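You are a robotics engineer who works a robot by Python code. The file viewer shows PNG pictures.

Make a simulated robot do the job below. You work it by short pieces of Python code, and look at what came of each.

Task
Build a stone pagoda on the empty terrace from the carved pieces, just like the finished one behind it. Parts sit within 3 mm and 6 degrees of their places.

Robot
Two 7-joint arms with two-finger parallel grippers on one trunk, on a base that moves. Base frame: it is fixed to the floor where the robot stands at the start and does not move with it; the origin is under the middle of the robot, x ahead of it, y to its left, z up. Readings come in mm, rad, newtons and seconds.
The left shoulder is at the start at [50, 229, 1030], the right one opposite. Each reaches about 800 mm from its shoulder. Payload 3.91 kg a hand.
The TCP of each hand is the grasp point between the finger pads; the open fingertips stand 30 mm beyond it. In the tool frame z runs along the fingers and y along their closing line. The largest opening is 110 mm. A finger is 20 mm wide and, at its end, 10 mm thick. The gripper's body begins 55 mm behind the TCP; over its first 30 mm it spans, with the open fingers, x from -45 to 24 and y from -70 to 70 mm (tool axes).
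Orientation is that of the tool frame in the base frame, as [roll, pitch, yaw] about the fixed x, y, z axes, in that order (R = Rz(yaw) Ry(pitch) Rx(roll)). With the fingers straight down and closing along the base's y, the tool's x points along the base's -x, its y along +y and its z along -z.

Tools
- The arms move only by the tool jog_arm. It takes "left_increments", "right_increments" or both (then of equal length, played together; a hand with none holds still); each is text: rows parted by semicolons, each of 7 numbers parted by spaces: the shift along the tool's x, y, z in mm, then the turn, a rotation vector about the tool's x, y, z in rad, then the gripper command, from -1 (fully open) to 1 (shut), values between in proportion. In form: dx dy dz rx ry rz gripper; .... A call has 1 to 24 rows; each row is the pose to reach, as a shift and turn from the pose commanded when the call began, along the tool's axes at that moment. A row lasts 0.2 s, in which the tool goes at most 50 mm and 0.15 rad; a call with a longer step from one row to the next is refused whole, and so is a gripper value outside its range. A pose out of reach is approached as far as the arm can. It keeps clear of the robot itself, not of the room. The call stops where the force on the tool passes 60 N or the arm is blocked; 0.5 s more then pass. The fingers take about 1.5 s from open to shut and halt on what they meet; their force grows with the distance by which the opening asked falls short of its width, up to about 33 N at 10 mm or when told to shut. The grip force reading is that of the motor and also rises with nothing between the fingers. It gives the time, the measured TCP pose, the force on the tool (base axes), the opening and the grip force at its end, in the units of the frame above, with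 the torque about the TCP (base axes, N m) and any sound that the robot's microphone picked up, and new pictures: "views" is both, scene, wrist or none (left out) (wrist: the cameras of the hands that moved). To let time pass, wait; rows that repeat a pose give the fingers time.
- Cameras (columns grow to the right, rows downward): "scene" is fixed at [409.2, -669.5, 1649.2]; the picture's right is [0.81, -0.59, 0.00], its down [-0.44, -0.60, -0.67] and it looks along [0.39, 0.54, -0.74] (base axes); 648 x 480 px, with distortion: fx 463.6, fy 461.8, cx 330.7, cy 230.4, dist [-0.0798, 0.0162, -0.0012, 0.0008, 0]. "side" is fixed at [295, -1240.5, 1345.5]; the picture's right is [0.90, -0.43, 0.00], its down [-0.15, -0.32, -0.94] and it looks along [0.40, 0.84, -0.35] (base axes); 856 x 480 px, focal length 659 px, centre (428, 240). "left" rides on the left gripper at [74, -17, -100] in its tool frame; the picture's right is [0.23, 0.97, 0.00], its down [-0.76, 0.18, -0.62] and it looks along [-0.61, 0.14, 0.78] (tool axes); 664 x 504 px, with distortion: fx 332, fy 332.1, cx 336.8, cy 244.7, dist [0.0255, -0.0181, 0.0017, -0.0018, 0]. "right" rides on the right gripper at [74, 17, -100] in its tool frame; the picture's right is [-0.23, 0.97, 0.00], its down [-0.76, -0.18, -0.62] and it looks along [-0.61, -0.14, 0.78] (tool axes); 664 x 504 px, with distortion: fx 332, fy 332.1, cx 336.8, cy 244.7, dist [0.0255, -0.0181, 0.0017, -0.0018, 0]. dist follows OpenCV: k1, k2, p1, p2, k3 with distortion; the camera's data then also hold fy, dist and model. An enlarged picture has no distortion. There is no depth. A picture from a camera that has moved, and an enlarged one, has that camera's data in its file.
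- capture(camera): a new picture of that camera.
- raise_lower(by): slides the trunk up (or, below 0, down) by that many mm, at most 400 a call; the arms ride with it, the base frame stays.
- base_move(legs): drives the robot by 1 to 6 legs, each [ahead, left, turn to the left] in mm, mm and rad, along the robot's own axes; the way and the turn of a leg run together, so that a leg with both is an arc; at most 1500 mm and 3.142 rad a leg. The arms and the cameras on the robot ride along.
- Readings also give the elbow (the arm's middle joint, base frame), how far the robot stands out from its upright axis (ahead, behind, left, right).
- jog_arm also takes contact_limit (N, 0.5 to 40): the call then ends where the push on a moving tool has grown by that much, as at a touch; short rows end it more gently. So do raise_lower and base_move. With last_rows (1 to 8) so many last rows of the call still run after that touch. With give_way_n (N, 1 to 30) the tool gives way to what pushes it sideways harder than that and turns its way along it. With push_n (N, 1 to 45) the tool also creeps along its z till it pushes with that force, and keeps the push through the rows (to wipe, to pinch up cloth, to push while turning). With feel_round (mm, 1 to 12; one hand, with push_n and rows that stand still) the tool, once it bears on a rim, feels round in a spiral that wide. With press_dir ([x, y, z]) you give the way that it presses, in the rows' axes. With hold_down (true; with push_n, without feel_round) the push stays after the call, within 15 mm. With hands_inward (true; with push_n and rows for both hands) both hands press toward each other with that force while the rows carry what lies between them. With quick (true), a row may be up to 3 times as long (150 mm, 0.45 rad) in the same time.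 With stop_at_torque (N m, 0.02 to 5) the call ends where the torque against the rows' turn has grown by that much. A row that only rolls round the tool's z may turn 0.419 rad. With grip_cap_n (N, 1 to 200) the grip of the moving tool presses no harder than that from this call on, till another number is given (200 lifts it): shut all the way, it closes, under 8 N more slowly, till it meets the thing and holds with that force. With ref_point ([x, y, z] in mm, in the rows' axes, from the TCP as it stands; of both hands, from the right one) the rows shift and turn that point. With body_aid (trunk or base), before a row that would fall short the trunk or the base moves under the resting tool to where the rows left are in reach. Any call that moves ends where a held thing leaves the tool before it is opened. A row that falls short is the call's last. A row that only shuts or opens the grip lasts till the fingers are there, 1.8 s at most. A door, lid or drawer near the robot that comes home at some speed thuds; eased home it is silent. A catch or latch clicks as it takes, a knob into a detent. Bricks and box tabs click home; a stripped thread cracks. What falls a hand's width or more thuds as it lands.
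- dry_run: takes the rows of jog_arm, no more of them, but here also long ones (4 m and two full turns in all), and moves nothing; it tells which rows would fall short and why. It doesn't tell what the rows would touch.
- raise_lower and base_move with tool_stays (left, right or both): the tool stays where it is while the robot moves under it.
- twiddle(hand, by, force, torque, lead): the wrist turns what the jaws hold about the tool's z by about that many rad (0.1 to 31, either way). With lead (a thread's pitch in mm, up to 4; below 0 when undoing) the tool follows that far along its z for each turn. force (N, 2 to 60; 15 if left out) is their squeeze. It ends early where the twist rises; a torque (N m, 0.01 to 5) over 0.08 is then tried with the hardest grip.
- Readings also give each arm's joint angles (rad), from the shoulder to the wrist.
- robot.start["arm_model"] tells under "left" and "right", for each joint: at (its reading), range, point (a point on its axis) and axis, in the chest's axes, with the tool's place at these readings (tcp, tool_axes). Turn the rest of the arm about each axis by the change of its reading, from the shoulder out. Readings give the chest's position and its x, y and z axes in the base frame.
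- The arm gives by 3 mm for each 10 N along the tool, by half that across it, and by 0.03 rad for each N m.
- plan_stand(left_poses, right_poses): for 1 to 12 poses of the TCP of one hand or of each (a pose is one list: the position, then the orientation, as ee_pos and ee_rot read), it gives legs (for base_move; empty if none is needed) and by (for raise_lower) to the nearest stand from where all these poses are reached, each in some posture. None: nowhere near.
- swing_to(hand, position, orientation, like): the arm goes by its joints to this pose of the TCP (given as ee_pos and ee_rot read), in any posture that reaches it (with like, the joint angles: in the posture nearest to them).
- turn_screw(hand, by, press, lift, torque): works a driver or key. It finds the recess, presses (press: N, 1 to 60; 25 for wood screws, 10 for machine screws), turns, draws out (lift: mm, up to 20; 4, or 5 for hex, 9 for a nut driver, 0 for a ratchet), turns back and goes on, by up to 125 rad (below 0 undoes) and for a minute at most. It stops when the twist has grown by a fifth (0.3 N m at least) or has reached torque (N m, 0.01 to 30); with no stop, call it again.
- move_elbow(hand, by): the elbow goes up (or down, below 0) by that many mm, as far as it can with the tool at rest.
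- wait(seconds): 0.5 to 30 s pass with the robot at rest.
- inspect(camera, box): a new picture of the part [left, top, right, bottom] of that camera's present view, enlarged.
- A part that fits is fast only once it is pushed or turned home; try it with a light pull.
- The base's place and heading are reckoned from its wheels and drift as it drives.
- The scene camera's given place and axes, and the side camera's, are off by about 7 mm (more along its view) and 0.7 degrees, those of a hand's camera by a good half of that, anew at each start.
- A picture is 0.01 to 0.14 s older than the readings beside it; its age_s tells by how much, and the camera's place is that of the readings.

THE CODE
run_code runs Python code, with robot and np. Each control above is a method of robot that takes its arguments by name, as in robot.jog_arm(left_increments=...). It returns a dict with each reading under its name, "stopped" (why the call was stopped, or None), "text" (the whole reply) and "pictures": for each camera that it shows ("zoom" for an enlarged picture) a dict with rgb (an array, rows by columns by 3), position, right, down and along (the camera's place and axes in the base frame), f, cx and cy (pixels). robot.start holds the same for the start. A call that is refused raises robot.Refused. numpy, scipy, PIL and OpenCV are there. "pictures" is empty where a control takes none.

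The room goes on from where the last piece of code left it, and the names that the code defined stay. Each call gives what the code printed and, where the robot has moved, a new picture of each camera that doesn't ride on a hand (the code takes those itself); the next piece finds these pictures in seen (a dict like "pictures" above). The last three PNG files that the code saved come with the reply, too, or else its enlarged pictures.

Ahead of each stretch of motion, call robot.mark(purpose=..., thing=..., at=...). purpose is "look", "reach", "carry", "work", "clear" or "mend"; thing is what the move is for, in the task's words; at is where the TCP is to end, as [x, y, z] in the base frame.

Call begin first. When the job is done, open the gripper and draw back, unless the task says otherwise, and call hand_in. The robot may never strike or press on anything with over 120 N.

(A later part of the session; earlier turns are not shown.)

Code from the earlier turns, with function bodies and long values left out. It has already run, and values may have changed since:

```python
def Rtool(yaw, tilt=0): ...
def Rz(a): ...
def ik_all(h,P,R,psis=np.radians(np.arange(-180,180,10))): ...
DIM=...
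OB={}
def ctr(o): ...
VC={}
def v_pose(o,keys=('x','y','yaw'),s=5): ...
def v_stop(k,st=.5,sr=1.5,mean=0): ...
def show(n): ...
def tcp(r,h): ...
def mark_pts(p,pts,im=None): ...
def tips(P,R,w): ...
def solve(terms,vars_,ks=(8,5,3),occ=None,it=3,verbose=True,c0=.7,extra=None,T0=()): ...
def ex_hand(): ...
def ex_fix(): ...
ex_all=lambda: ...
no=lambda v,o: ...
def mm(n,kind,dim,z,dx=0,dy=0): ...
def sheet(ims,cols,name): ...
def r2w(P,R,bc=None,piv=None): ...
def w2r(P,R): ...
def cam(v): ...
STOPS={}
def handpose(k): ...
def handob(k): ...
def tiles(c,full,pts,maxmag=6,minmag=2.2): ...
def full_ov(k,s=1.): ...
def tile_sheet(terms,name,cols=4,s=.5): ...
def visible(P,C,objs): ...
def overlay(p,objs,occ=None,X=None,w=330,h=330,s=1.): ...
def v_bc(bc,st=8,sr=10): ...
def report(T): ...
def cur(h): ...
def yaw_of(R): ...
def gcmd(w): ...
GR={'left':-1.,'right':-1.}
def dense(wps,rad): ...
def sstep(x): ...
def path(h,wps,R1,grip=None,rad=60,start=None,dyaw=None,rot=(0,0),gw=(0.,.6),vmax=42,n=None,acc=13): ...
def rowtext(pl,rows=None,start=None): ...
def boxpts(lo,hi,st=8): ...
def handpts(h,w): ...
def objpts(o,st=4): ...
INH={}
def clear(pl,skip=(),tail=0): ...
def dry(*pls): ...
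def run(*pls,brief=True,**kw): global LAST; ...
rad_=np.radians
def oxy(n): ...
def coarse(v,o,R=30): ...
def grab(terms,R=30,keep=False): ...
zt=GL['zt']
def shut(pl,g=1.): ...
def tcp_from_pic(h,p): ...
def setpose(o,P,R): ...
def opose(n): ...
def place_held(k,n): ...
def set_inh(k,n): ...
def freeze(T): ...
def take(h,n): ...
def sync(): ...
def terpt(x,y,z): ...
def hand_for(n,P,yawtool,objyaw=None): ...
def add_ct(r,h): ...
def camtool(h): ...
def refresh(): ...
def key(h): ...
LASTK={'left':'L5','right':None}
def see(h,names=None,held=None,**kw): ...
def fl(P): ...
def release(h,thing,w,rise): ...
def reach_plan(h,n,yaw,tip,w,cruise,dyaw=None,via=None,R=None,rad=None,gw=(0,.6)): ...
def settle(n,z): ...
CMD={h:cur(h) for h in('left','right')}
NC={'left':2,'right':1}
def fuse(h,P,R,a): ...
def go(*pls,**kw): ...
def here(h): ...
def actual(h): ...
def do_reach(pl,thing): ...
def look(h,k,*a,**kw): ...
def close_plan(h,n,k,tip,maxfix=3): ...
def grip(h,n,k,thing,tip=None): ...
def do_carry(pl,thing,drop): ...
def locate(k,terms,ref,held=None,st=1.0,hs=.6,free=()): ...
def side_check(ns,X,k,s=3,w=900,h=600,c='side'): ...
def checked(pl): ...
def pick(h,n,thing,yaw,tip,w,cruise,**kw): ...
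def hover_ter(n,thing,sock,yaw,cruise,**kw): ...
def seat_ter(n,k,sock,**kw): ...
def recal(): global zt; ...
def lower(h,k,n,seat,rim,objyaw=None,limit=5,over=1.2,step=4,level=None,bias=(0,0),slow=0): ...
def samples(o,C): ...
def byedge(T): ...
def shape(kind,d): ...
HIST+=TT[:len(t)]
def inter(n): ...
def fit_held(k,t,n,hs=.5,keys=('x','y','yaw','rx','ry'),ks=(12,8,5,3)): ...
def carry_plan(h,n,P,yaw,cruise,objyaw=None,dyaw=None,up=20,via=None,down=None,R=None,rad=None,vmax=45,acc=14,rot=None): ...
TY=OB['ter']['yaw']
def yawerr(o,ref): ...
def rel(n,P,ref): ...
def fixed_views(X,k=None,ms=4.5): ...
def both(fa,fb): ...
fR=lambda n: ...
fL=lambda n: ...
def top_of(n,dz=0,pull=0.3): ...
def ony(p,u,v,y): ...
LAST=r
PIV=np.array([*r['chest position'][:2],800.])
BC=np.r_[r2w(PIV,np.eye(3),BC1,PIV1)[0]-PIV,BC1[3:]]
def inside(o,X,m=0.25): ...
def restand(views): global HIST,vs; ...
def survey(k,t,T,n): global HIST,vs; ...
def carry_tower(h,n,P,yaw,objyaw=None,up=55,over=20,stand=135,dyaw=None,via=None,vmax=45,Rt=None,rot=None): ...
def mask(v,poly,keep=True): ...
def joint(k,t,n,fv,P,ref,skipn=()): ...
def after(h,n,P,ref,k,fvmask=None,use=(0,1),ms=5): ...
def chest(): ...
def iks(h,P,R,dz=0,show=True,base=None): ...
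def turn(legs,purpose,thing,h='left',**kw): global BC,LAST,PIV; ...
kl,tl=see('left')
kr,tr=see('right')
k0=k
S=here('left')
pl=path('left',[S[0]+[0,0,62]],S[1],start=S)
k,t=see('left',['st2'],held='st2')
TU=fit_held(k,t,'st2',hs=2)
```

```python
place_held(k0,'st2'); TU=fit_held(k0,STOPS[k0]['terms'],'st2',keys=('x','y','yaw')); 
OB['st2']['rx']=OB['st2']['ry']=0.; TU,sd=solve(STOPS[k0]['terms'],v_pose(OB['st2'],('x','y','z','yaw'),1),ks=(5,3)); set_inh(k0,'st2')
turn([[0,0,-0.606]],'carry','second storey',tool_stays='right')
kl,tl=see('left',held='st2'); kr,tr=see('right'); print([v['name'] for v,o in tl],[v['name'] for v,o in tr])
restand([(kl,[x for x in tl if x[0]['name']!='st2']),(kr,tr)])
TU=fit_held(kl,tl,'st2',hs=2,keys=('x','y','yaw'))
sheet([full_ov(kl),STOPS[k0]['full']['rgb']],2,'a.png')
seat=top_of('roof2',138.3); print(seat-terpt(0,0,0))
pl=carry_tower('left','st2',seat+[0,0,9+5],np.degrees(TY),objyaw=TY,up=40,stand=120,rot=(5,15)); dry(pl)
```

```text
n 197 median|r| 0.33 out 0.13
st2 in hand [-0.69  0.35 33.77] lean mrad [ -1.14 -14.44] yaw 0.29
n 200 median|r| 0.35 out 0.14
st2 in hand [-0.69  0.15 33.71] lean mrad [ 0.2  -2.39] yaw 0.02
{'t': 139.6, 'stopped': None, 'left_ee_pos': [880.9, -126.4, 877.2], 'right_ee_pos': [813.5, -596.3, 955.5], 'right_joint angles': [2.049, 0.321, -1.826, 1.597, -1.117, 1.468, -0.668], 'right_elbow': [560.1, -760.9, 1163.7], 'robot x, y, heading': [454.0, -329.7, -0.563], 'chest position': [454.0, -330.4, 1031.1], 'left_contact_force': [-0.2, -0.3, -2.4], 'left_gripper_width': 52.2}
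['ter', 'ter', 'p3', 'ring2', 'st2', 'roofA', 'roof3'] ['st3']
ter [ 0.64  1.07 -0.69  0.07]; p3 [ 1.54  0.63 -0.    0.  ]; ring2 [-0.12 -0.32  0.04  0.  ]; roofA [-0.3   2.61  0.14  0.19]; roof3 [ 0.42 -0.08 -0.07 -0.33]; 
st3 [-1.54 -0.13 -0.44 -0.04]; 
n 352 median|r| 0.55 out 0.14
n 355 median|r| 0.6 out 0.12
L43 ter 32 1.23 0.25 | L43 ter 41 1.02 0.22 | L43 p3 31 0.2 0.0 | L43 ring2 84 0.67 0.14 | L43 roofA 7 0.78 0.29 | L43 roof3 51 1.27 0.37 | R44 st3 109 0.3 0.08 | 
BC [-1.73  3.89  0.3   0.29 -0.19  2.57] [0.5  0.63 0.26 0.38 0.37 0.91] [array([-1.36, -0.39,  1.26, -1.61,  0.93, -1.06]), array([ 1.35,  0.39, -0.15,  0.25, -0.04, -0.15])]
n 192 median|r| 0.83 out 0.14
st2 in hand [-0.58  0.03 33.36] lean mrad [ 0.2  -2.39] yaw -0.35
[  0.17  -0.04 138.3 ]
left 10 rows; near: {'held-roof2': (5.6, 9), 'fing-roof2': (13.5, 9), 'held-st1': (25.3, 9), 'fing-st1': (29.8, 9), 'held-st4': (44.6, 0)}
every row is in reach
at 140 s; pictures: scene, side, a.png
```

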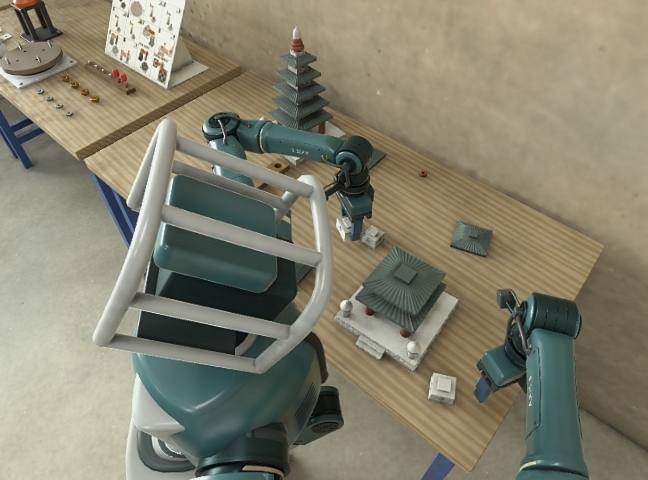

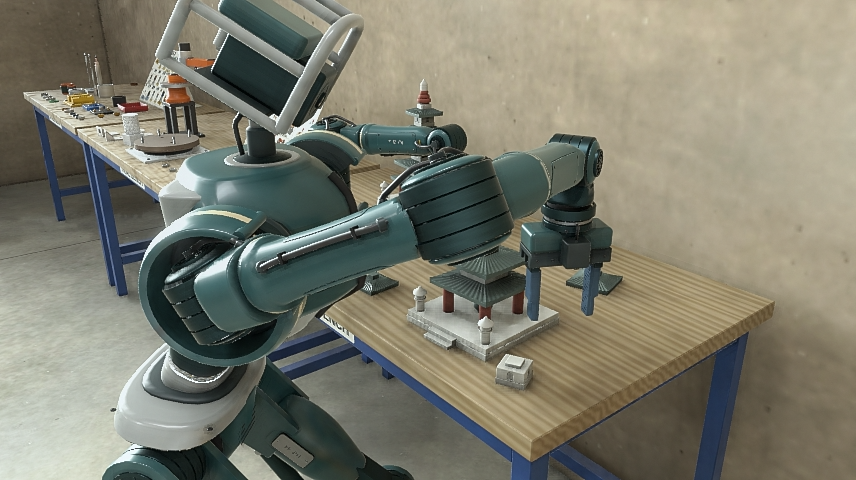

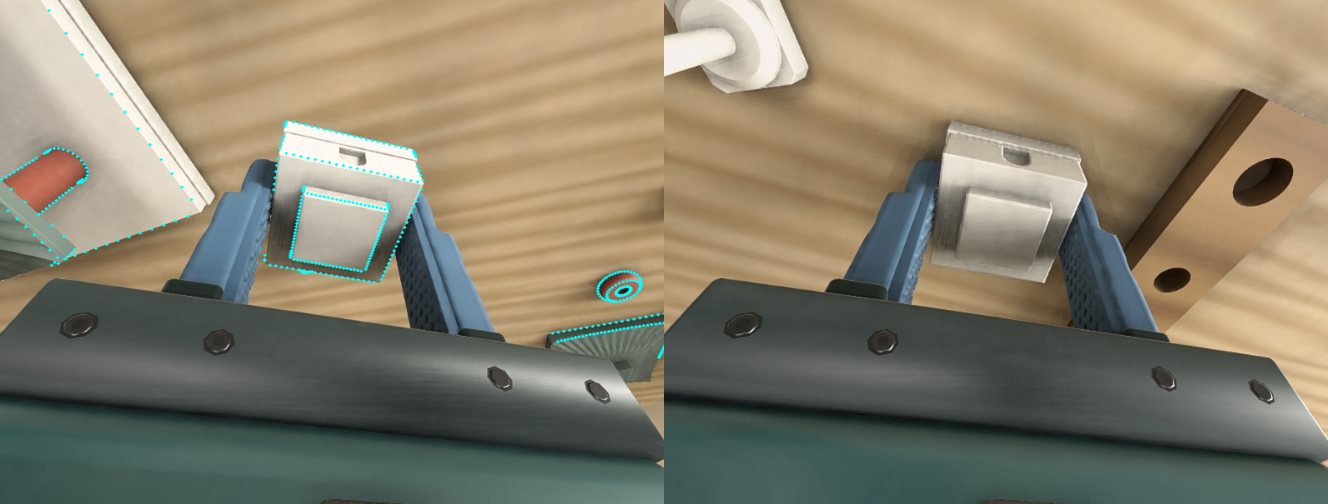

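```python
HIST=[x for x in HIST if not(x[0].get('stop')==kl and x[0]['name'] in('p3','roofA'))]
set_inh.__call__; INH['st2']=(np.array([-0.69,0.12,33.65]),INH['st2'][1]@Rz(rad_(0)))
r=do_carry(pl,'second storey',14)
k,t=see('left',held='st2'); print([v['name'] for v,o in t]); TU=fit_held(k,t,'st2',hs=1,keys=('x','y','yaw'))
fv=fixed_views(seat+[0,0,20],k,6)[1:]
sheet([full_ov(k),overlay(cam(fv[0]),[OB['st2'],OB['roof2']],fv[0]['occ'])],2,'b.png')
joint(k,t,'st2',fv,seat+[0,0,9],OB['roof2']['yaw'])
```

```text
left t 142.0 stop None at [ 847.04 -327.54  965.38] err [ 1.07  0.88 -1.3 ] mrad [1.18 3.02 3.4 ] F [0.3, 0.0, -2.3] w 52.2 grip 32.6 q [1.796, 0.988, -1.351, 2.196, -1.222, 1.82, -1.019] elbow [902.9, -47.9, 1077.8] chest z 1027.8
["left joints allow a turn about the tool's z of: [1.92, -4.014]"]
   vs tracked aim [ 1.07  0.88 -1.3 ] [1.18 3.02 3.4 ]
['ter', 'L1', 'ring1', 'st2', 'roofA', 'roof2', 'roof2', 'roof2', 'roof2', 'roof4', 'roof5']
n 204 median|r| 0.71 out 0.09
st2 in hand [-0.6   0.03 33.36] lean mrad [ 0.2  -2.39] yaw -0.04
ter [0.95 1.17 1.08 0.04]; L1 [0.62 1.3  0.66 0.  ]; ring1 [0.33 2.03 0.26 0.  ]; roofA [ 0.98 -0.2  -0.    0.16]; roof2 [0.69 1.13 1.27 0.09]; roof4 [ 2.12  2.15 -0.04  0.25]; roof5 [ 0.39  1.29  0.91 -0.03]; 
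n 569 median|r| 0.37 out 0.08
hand cam  [ 0.53 -0.84  3.9   1.69  0.74 12.33] stop [-0.69 -1.25 -1.3   1.06 -0.08 -1.16] [0.04 0.04 0.07]
n 160 median|r| 0.28 out 0.12
fixed     [ 0.21 -1.39  4.45  2.4  -1.17 12.53] [0.59 0.47 0.98]
n 917 median|r| 0.39 out 0.1
joint     [ 0.5  -0.79  3.78  7.58  3.65 15.82] stop [-0.69 -1.28 -1.37  1.25 -0.02 -1.22] [0.07 0.1  0.12]
st2 in hand [-0.59  0.11 33.42] lean mrad [-0.83 -8.69] yaw 0.16
vs aim [ 0.01 -1.37 -0.52] [ 1.29 -0.71  0.12]
at 142 s; pictures: scene, side, b.png, a.png
```

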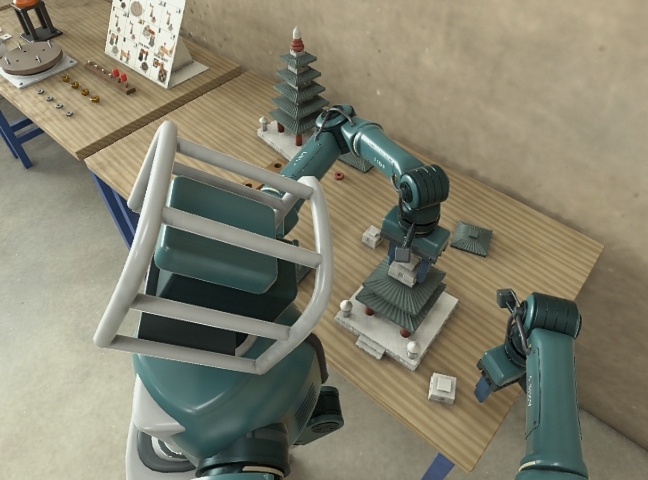

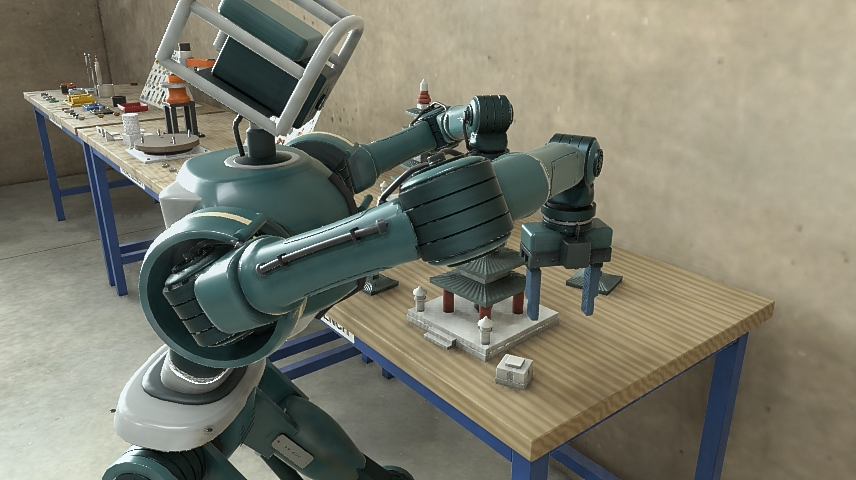

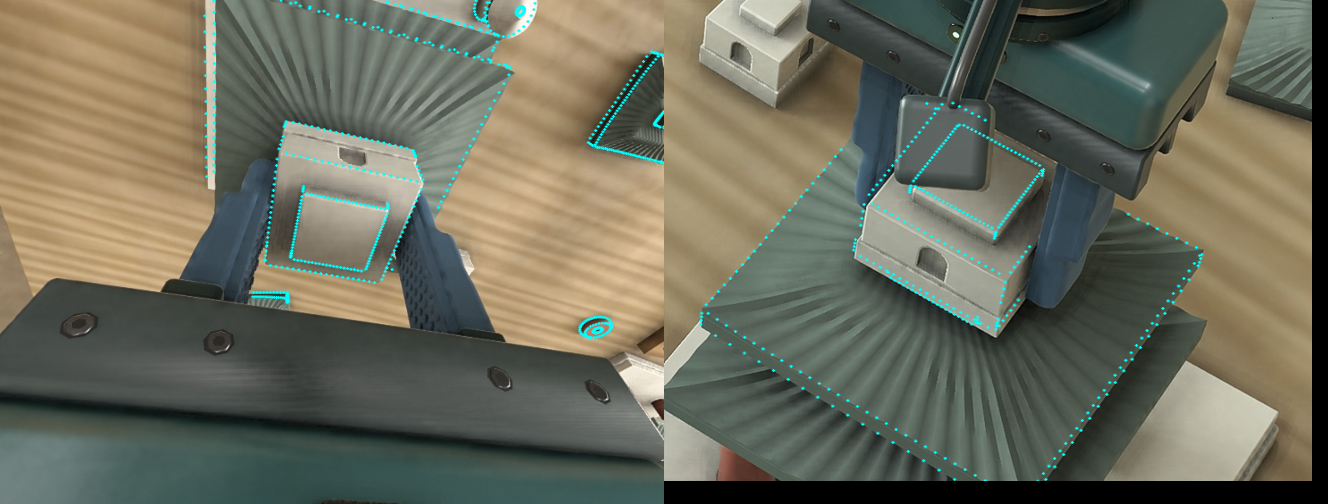

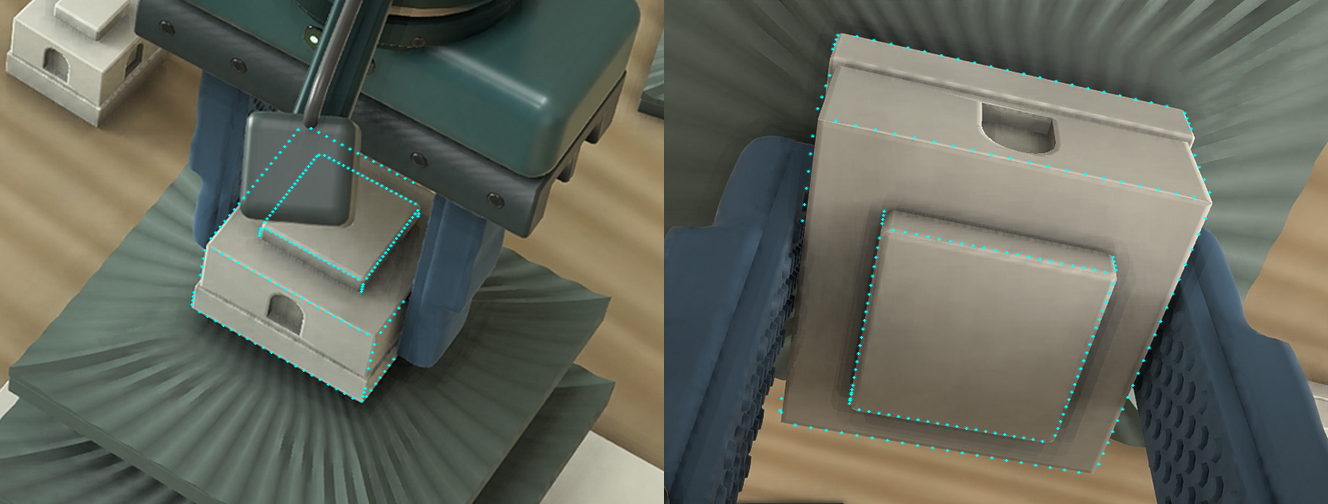

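```python
OB['st2']['yaw']-=.002; set_inh(k,'st2')
r=lower('left',k,'st2',seat,9,objyaw=OB['roof2']['yaw']+.002,limit=6,over=1.6,step=3,level=False,bias=(-.1,-.25))
k,t=see('left',held='st2'); TU=fit_held(k,t,'st2',hs=1,keys=('x','y','yaw'))
fv=fixed_views(seat+[0,0,15],k,6)[1:]; joint(k,t,'st2',fv,seat,TY)
```

```text
st2 in hand [-0.59  0.11 33.42] lean mrad [-0.83 -8.69] yaw 0.05
shift [ -0.6    0.55 -12.78] turn mrad [ -0.    -0.   -11.82]
left t 143.5 stop None at [ 846.04 -327.64  952.88] err [0.13 1.16 1.75] mrad [-1.73 -1.22  3.4 ] F [-0.9, -0.5, 2.6] w 52.2 grip 32.7 q [1.768, 1.0, -1.361, 2.218, -1.253, 1.798, -1.028] elbow [904.9, -48.9, 1069.3] chest z 1027.8
["left joints allow a turn about the tool's z of: [1.92, -4.014]"]
   vs tracked aim [ 0.15 -0.19  1.23] [-0.44 -1.93  3.52]
n 205 median|r| 0.43 out 0.14
st2 in hand [-0.62  0.17 33.46] lean mrad [-0.83 -8.69] yaw 0.13
ter [ 0.26  1.65 -0.    0.13]; L1 [-0.31  1.57  0.37  0.  ]; ring1 [-0.6   1.73  0.32  0.  ]; roofA [-0.03 -0.16 -0.01  0.12]; roof2 [-0.34  1.49  0.56  0.06]; roof5 [-0.49  2.12 -0.   -0.02]; 
n 479 median|r| 0.4 out 0.07
hand cam  [-0.32  0.11  0.09  6.82  2.7   1.2 ] stop [ 0.3  -1.51 -0.46 -0.05 -0.42 -0.49] [0.05 0.04 0.08]
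n 139 median|r| 0.22 out 0.09
fixed     [-0.62  0.01  0.11  6.87  0.48  0.89] [0.6  0.49 1.04]
n 820 median|r| 0.42 out 0.09
joint     [-0.36  0.1  -0.04  6.6   1.84  0.22] stop [ 0.26 -1.5  -0.58  0.15 -0.62 -0.54] [0.07 0.1  0.13]
st2 in hand [-0.61  0.14 33.46] lean mrad [-0.32 -8.1 ] yaw 0.08
vs aim [-0.29 -1.02  1.09] [ 0.68 -1.79  2.78]
at 144 s; pictures: scene, side, a.png
```

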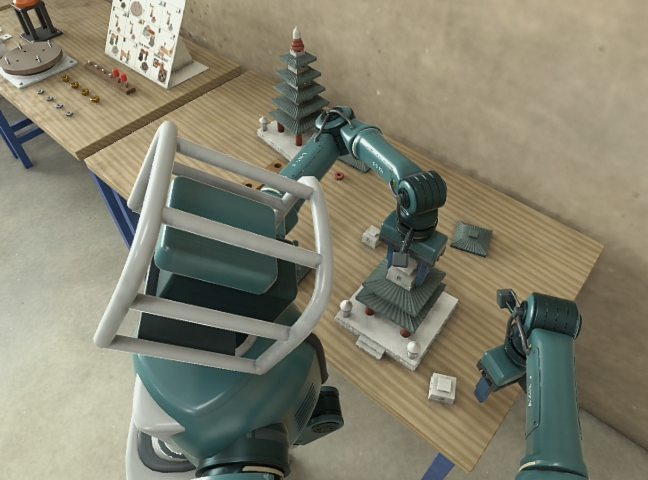

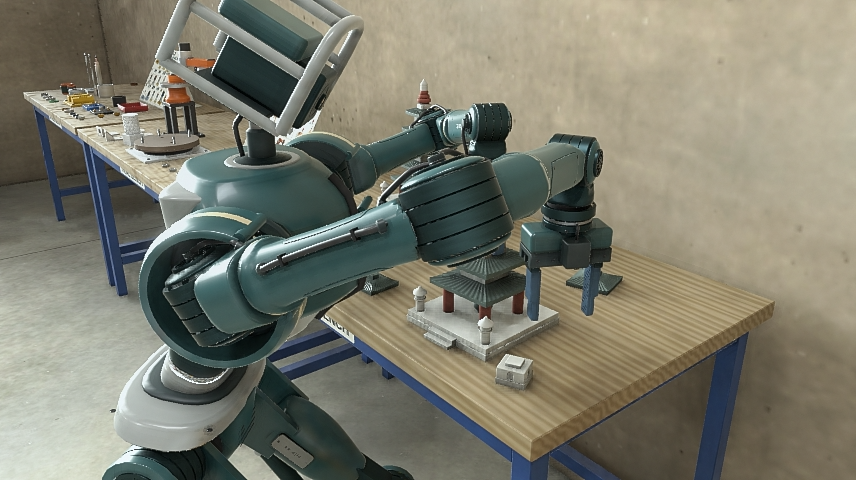

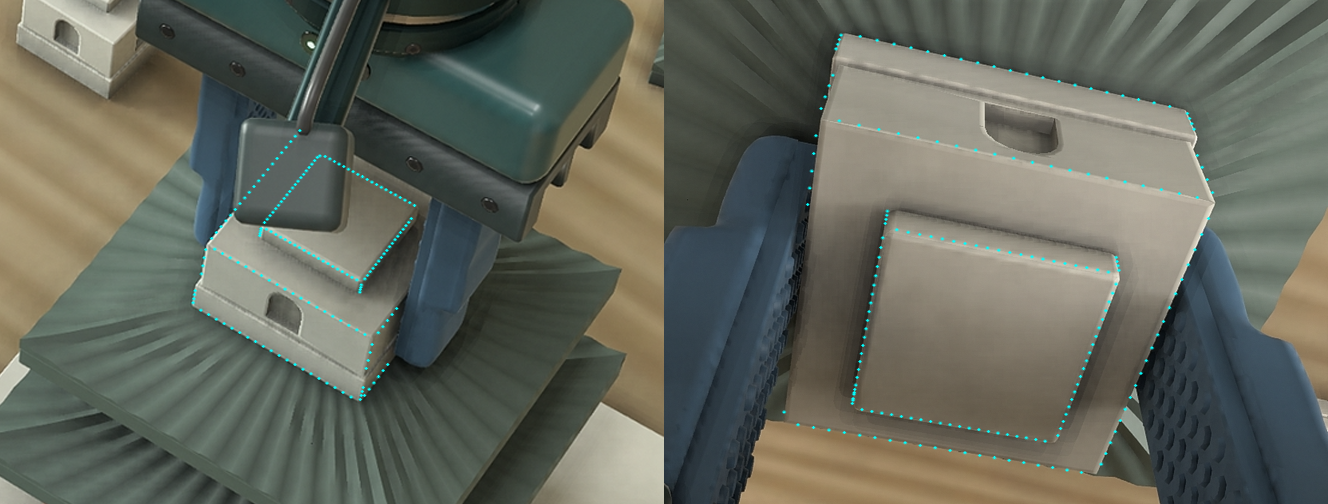

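```python
def recheck(h,n,refs):
    """where the released part stands, seen on drawing back"""
    k,t=see(h); stat=[x for x in t if x[0]['name'] in refs]; tu=[x for x in t if x[0]['name']==n]
    Ts=grab(stat+tu,R=20); solve([],v_stop(k,.9,1.2),ks=(3,),T0=Ts,it=4,c0=2,verbose=False)
    fv=fixed_views(ctr(OB[n]),k,6)[1:]; o=OB[n]
    TT,sd=solve(stat+tu+[(v,o) for v in fv],v_stop(k,.9,1.2)+v_pose(o,s=.5),ks=(6,4,3)); print(n,'stands at',rel(n,terpt(0,0,0),TY),'stop',VC[k]); return k,t
release('left','second storey',70,44); settle('st2',zt+138.2)
recheck('left','st2',['ter','L1','roofA','roof2','roof5','st4','roof4'])
k,t=pick('left','roof3','third roof',np.degrees(OB['roof3']['yaw'])+90,22,48,75,dyaw=rad_(88),via=[np.array([900,-215,zt+215.])])
sheet([full_ov(k)],1,'a.png'); tile_sheet(t,'b.png',3,.66)
```

```text
left t 145.6 stop None at [ 846.44 -327.45  995.38] err [ 0.54  0.   -0.27] mrad [-0.44 -1.93  3.52] F [0.0, 0.0, 0.1] w 70.3 grip 0.1 q [1.869, 0.967, -1.337, 2.152, -1.15, 1.864, -1.026] elbow [904.5, -49.8, 1088.3] chest z 1028.2
["left joints allow a turn about the tool's z of: [1.92, -4.189]"]
   vs tracked aim [ 0.54  0.   -0.27] [-0.44 -1.93  3.52]
ter [0.44 1.21 0.13 0.1 ]; L1 [ 0.25  0.94 -0.13  0.  ]; roofA [ 0.02  0.97 -0.01  0.04]; roof2 [ 0.19  1.02 -0.25  0.02]; roof4 [ 0.03  1.24 -0.45  0.05]; roof5 [0.01 0.52 0.29 0.13]; st2 [ 0.46  1.18 -0.3   0.1 ]; 
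n 1068 median|r| 0.42 out 0.09
st2 stands at [ -0.16   0.03 138.2    0.     0.    -0.09] stop [-0.43 -1.13  0.13  0.7  -1.43 -0.87]
left 18 rows; near: {'fing-roof3': (8.6, 17), 'fing-st2': (12.5, 1), 'fing-table': (22.0, 17), 'fing-roof2': (38.0, 1)}
left t 149.5 stop None at [1119.69  128.8   834.26] err [1.83 1.39 1.25] mrad [ 1.65 -1.49  0.68] F [0.4, -0.9, 0.3] w 47.7 grip 0.0 q [1.414, 1.454, -1.401, 0.775, -1.595, 1.566, -1.445] elbow [827.4, 65.7, 1026.2] chest z 1030.6
["left joints allow a turn about the tool's z of: [1.571, -4.363]"]
   vs tracked aim [1.83 1.39 1.25] [ 1.65 -1.49  0.68]
ring1 [0.49 1.15 1.46 0.  ]; ring2 [0.61 1.12 1.87 0.  ]; roof3 [0.61 1.17 1.36 0.06]; 
n 623 median|r| 0.55 out 0.17
stop [-0.79 -1.03 -1.47 -0.36 -2.15 -0.  ]
{(0, '-y'): (31, 0.4), (1, '-x'): (8, -0.3), (2, '+x'): (40, -1.8), (2, '+y'): (40, 0.6), (2, '-x'): (40, -0.9), (2, '-y'): (40, -2.1), (3, '-y'): (15, -0.1), (4, '+x'): (39, 0.0), (4, '+y'): (22, -0.6), (4, '-x'): (42, -1.1), (4, '-y'): (52, -0.1), (5, '+x'): (40, -0.1), (5, '-y'): (40, 0.8)}
roof3 in hand [ 0.44  1.66 52.84] lean mrad [-2.33 -4.32] yaw -0.01
at 150 s; pictures: scene, side, a.png, b.png
```

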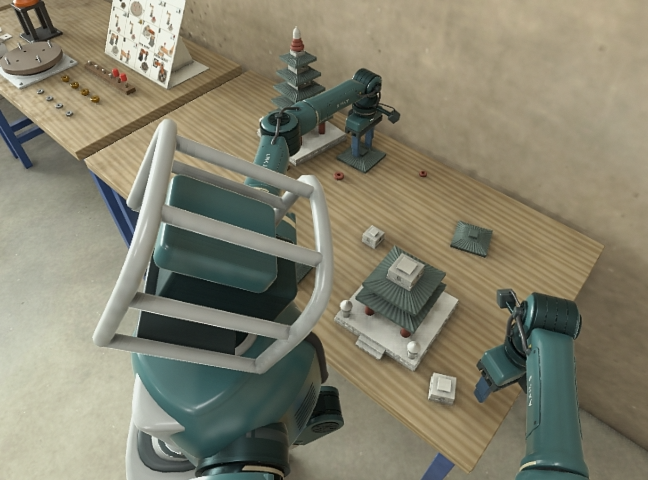

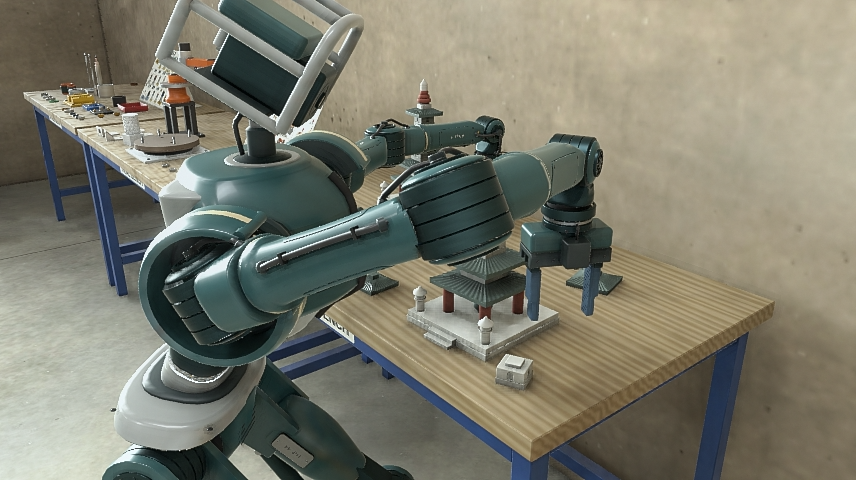

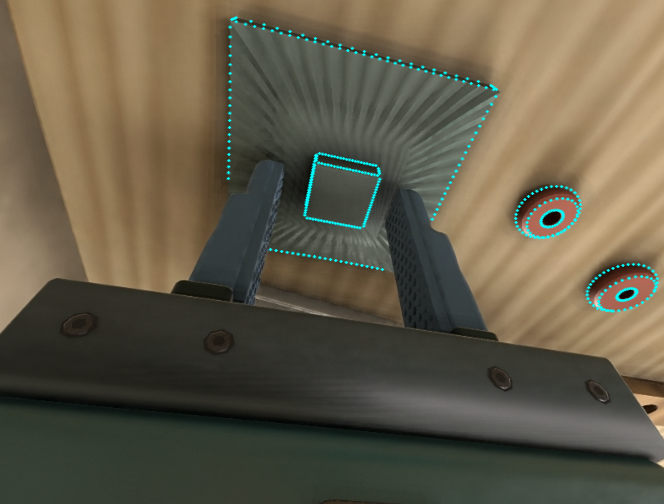

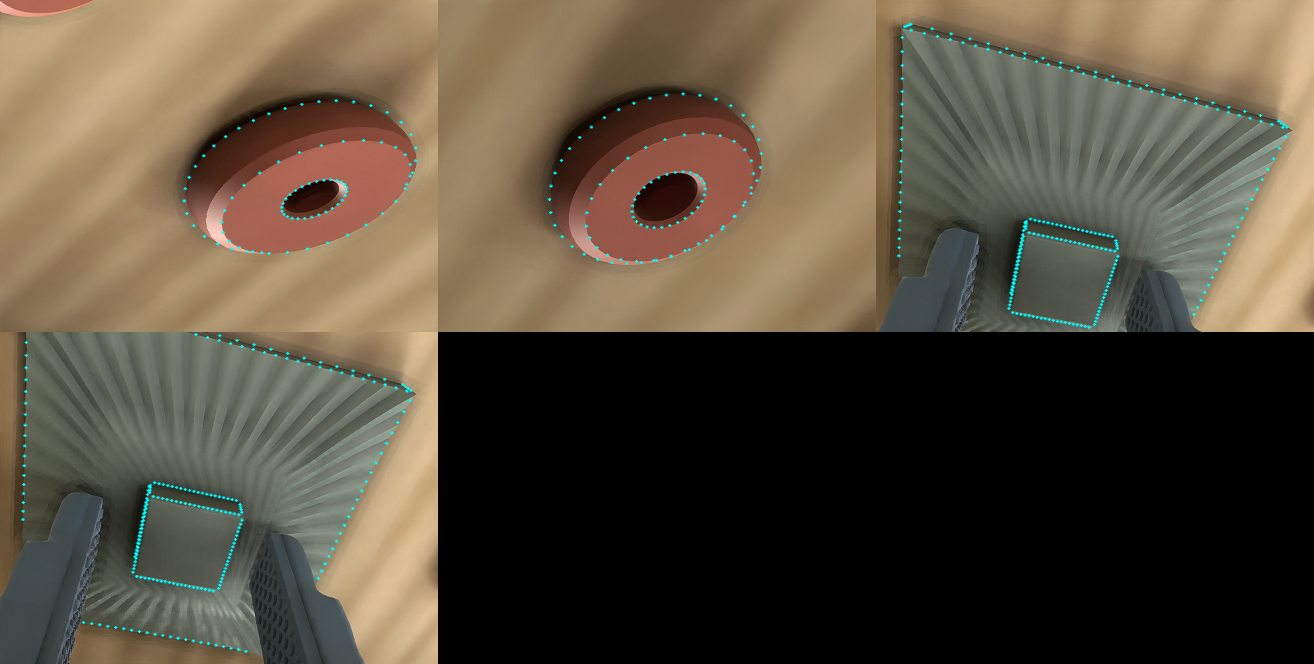

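```python
DIM['roof3'].update(t=13.9,tt=13.15)
grip('left','roof3',k,'third roof',tip=18.4)
k,t=see('left',['roof3'],held='roof3'); TU=fit_held(k,t,'roof3',keys=('x','y','yaw')); byedge(TU)
seat=top_of('st2',166.2); print(seat-terpt(0,0,0))
pl=checked(carry_tower('left','roof3',seat+[0,0,6+6],np.degrees(TY)+90,objyaw=TY,up=45))
r=do_carry(pl,'third roof',12)
k,t=see('left',held='roof3'); print([v['name'] for v,o in t]); TU=fit_held(k,t,'roof3',hs=1,keys=('x','y','yaw')); byedge(TU)
fv=fixed_views(seat+[0,0,10],k,6)[1:]
sheet([full_ov(k),overlay(cam(fv[0]),[OB['roof3'],OB['roof2']],fv[0]['occ'])],2,'b.png')
joint(k,t,'roof3',fv,seat+[0,0,6],OB['st2']['yaw'])
```

```text
line-up [0.   1.58 4.44] 0
left t 150.4 stop None at [1118.7   127.1   829.36] err [ 1.82 -0.34  0.42] mrad [1.88 0.18 1.48] F [0.4, 0.5, -0.3] w 27.7 grip 32.9 q [1.4, 1.461, -1.407, 0.792, -1.581, 1.552, -1.435] elbow [825.0, 68.1, 1024.5] chest z 1030.6
["left joints allow a turn about the tool's z of: [1.571, -4.363]"]
   vs tracked aim [ 1.82 -0.34  0.42] [1.88 0.18 1.48]
n 376 median|r| 0.69 out 0.26
roof3 in hand [ 0.5   0.17 47.7 ] lean mrad [-2.33 -4.32] yaw 0.06
{(0, '-y'): (27, -0.7), (2, '+x'): (13, 0.5), (2, '+y'): (38, -2.4), (2, '-x'): (40, 0.3), (2, '-y'): (40, -0.8), (3, '-x'): (6, -2.0), (3, '-y'): (9, -2.1), (4, '+x'): (59, 0.2), (4, '+y'): (12, -2.6), (4, '-x'): (40, 0.3), (4, '-y'): (48, -0.0), (5, '-y'): (39, 2.7)}
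[  0.    0.  166.2]
left 17 rows; near: {'held-st2': (5.9, 16), 'held-table': (7.9, 0), 'fing-st2': (23.6, 16), 'fing-table': (25.9, 0), 'held-roof2': (31.5, 16), 'held-model': (37.0, 0), 'held-ring2': (43.3, 0)}
left t 155.7 stop None at [ 842.93 -327.76 1007.28] err [-3.29  0.13  0.36] mrad [ 0.05 -0.54 -5.13] F [0.0, 1.2, -3.1] w 27.6 grip 32.6 q [-0.363, 2.363, 0.763, 2.138, -0.829, 1.379, 0.215] elbow [810.9, -36.8, 1238.7] chest z 1031.1
["left joints allow a turn about the tool's z of: [3.491, -2.967]"]
   vs tracked aim [-3.29  0.13  0.36] [ 0.05 -0.54 -5.13]
['ter', 'L2', 'st4', 'roofA', 'roof2', 'roof3', 'roof3', 'roof5']
n 335 median|r| 0.5 out 0.18
roof3 in hand [-0.28  0.18 47.81] lean mrad [-2.33 -4.32] yaw 0.03
{(0, '-y'): (18, 0.3), (2, '+x'): (12, -0.3), (2, '+y'): (38, -0.0), (2, '-x'): (40, 0.4), (2, '-y'): (37, 0.4), (3, '-y'): (8, -0.4), (4, '+x'): (58, 0.0), (4, '+y'): (12, -1.6), (4, '-x'): (40, -0.1), (4, '-y'): (19, 2.2), (5, '-y'): (40, -0.4)}
ter [0.26 0.56 0.03 0.09]; L2 [-0.48  0.45 -0.28  0.  ]; st4 [ 0.04  2.06 -1.2   0.  ]; roofA [-0.26  0.56 -0.01 -0.09]; roof2 [ 0.04  0.53  0.45 -0.36]; roof5 [-0.15  0.55  0.33  0.06]; 
n 657 median|r| 0.4 out 0.14
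hand cam  [-2.67  0.75  5.85 -0.48 -0.98 -4.5 ] stop [ 0.32 -0.68 -0.54  0.53  0.78 -0.02] [0.11 0.1  0.11]
n 206 median|r| 0.27 out 0.02
fixed     [-3.4   0.74  5.92  0.14 -0.72 -6.  ] [0.46 0.34 0.71]
n 1261 median|r| 0.42 out 0.11
joint     [-3.    1.    5.44  0.91 -2.68 -6.34] stop [ 0.1  -0.95 -0.81  1.84  0.12 -0.33] [0.06 0.05 0.09]
roof3 in hand [-0.76  0.19 47.96] lean mrad [-2.55 -3.31] yaw -0.06
vs aim [-1.72 -0.28 -0.42] [ 0.82 -1.48 -2.79]
at 156 s; pictures: scene, side, b.png, a.png
```

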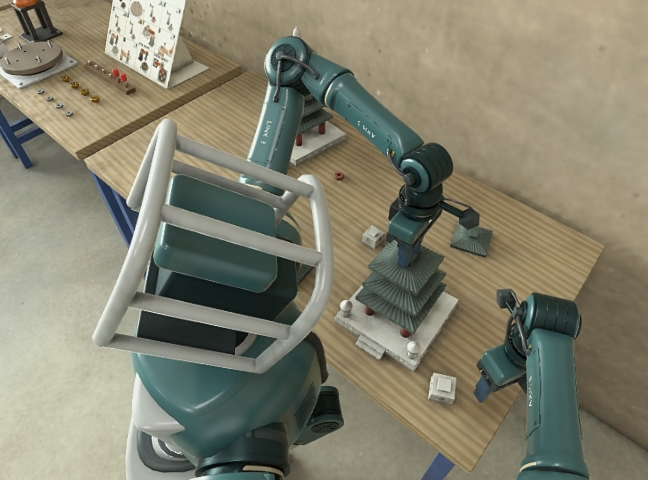

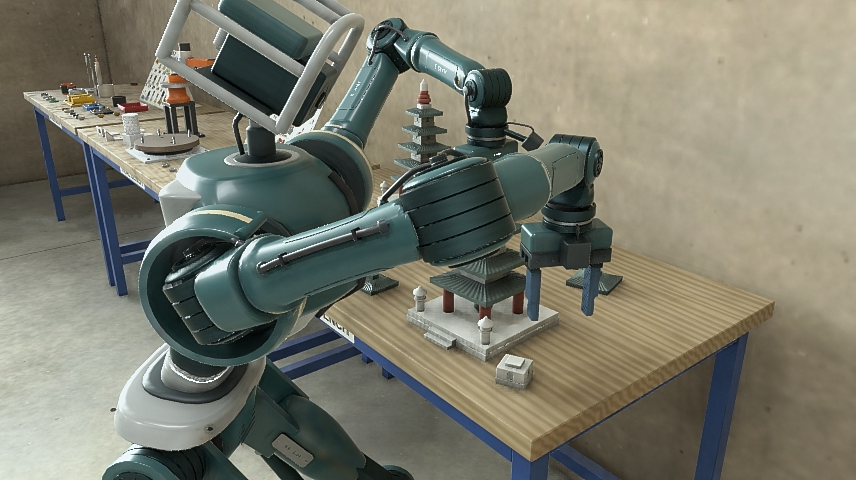

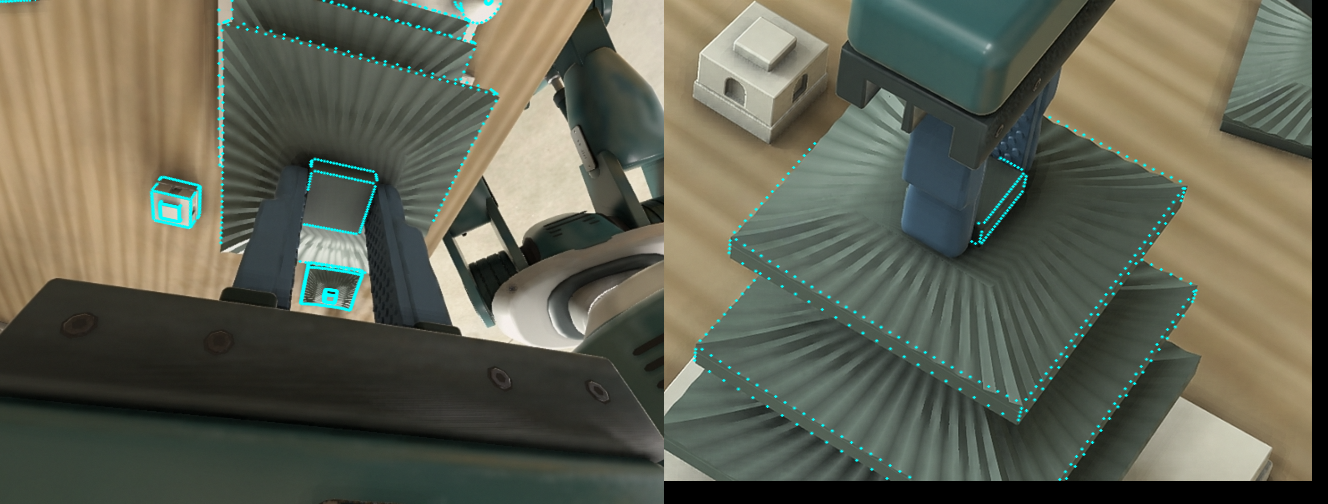

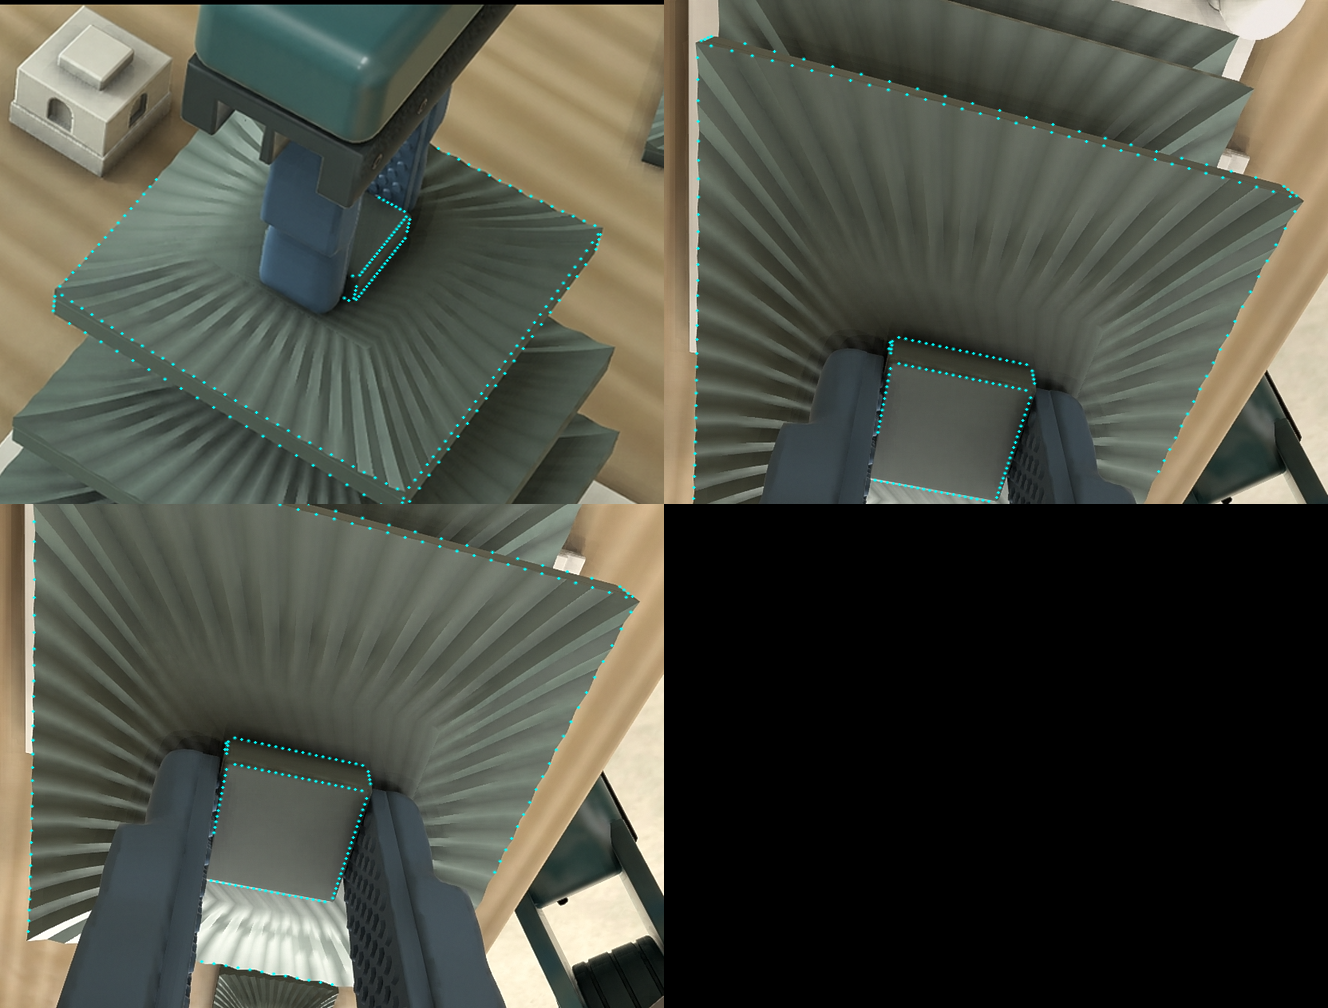

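```python
def lineup(h,k,n,P,objyaw=None):
    S=handpose(k); o=OB[n]; Rt=S[1]
    if objyaw is not None:
        d=(objyaw-o['yaw']+np.pi/4)%(np.pi/2)-np.pi/4
        if abs(d)>.004: Rt=Rz(d)@Rt
    Pt=P-Rt@INH[n][0]; print('shift',Pt-S[0]); return go(dict(h=h,start=S,rows=[((Pt+S[0])/2,Rt,GR[h]),(Pt,Rt,GR[h])]))
lineup('left',k,'roof3',seat+[-.5,0.1,6+2.5],OB['st2']['yaw'])
k,t=see('left',held='roof3'); TU=fit_held(k,t,'roof3',hs=.5,keys=('x','y','yaw'),ks=(5,3))
fv=fixed_views(seat+[0,0,10],k,6)[1:]; joint(k,t,'roof3',fv,seat+[0,0,6],OB['st2']['yaw'],skipn=('st4',))
```

```text
shift [ 2.51 -0.9  -2.94]
left t 156.3 stop None at [ 846.64 -328.65 1004.88] err [0.61 0.39 1.21] mrad [-1.83 -2.35  2.85] F [-0.4, -0.3, -4.6] w 27.6 grip 33.1 q [-0.37, 2.367, 0.756, 2.135, -0.834, 1.372, 0.218] elbow [808.2, -37.3, 1242.8] chest z 1031.1
["left joints allow a turn about the tool's z of: [3.491, -2.967]"]
   vs tracked aim [-1.1  0.1  0.8] [-1.01 -3.84  0.07]
n 394 median|r| 0.55 out 0.16
roof3 in hand [-0.79  0.17 47.91] lean mrad [-2.55 -3.31] yaw -0.05
ter [ 0.12  0.82 -0.25  0.23]; L2 [ 0.14  0.67 -0.23  0.  ]; roofA [ 0.31  0.75 -0.02 -0.05]; roof2 [ 0.17  0.59 -0.37 -0.36]; roof5 [ 0.04  0.36 -0.6   0.08]; 
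n 466 median|r| 0.37 out 0.11
hand cam  [-0.23  0.32  3.   -0.06 -2.6   3.42] stop [ 0.07 -0.83  0.51  1.    0.59 -0.48] [0.17 0.1  0.15]
n 205 median|r| 0.25 out 0.02
fixed     [-0.33  0.08  3.32  0.43 -1.84  2.62] [0.47 0.34 0.72]
n 1070 median|r| 0.38 out 0.11
joint     [-0.21  0.21  3.03 -0.46 -1.14  3.24] stop [ 0.11 -0.93  0.4   1.38  0.97 -0.67] [0.08 0.06 0.11]
roof3 in hand [-0.76  0.18 47.78] lean mrad [-2.97 -4.57] yaw -0.05
vs aim [-1.08 -0.18 -0.31] [0.51 0.12 0.26]
at 156 s; pictures: scene, side, a.png
```

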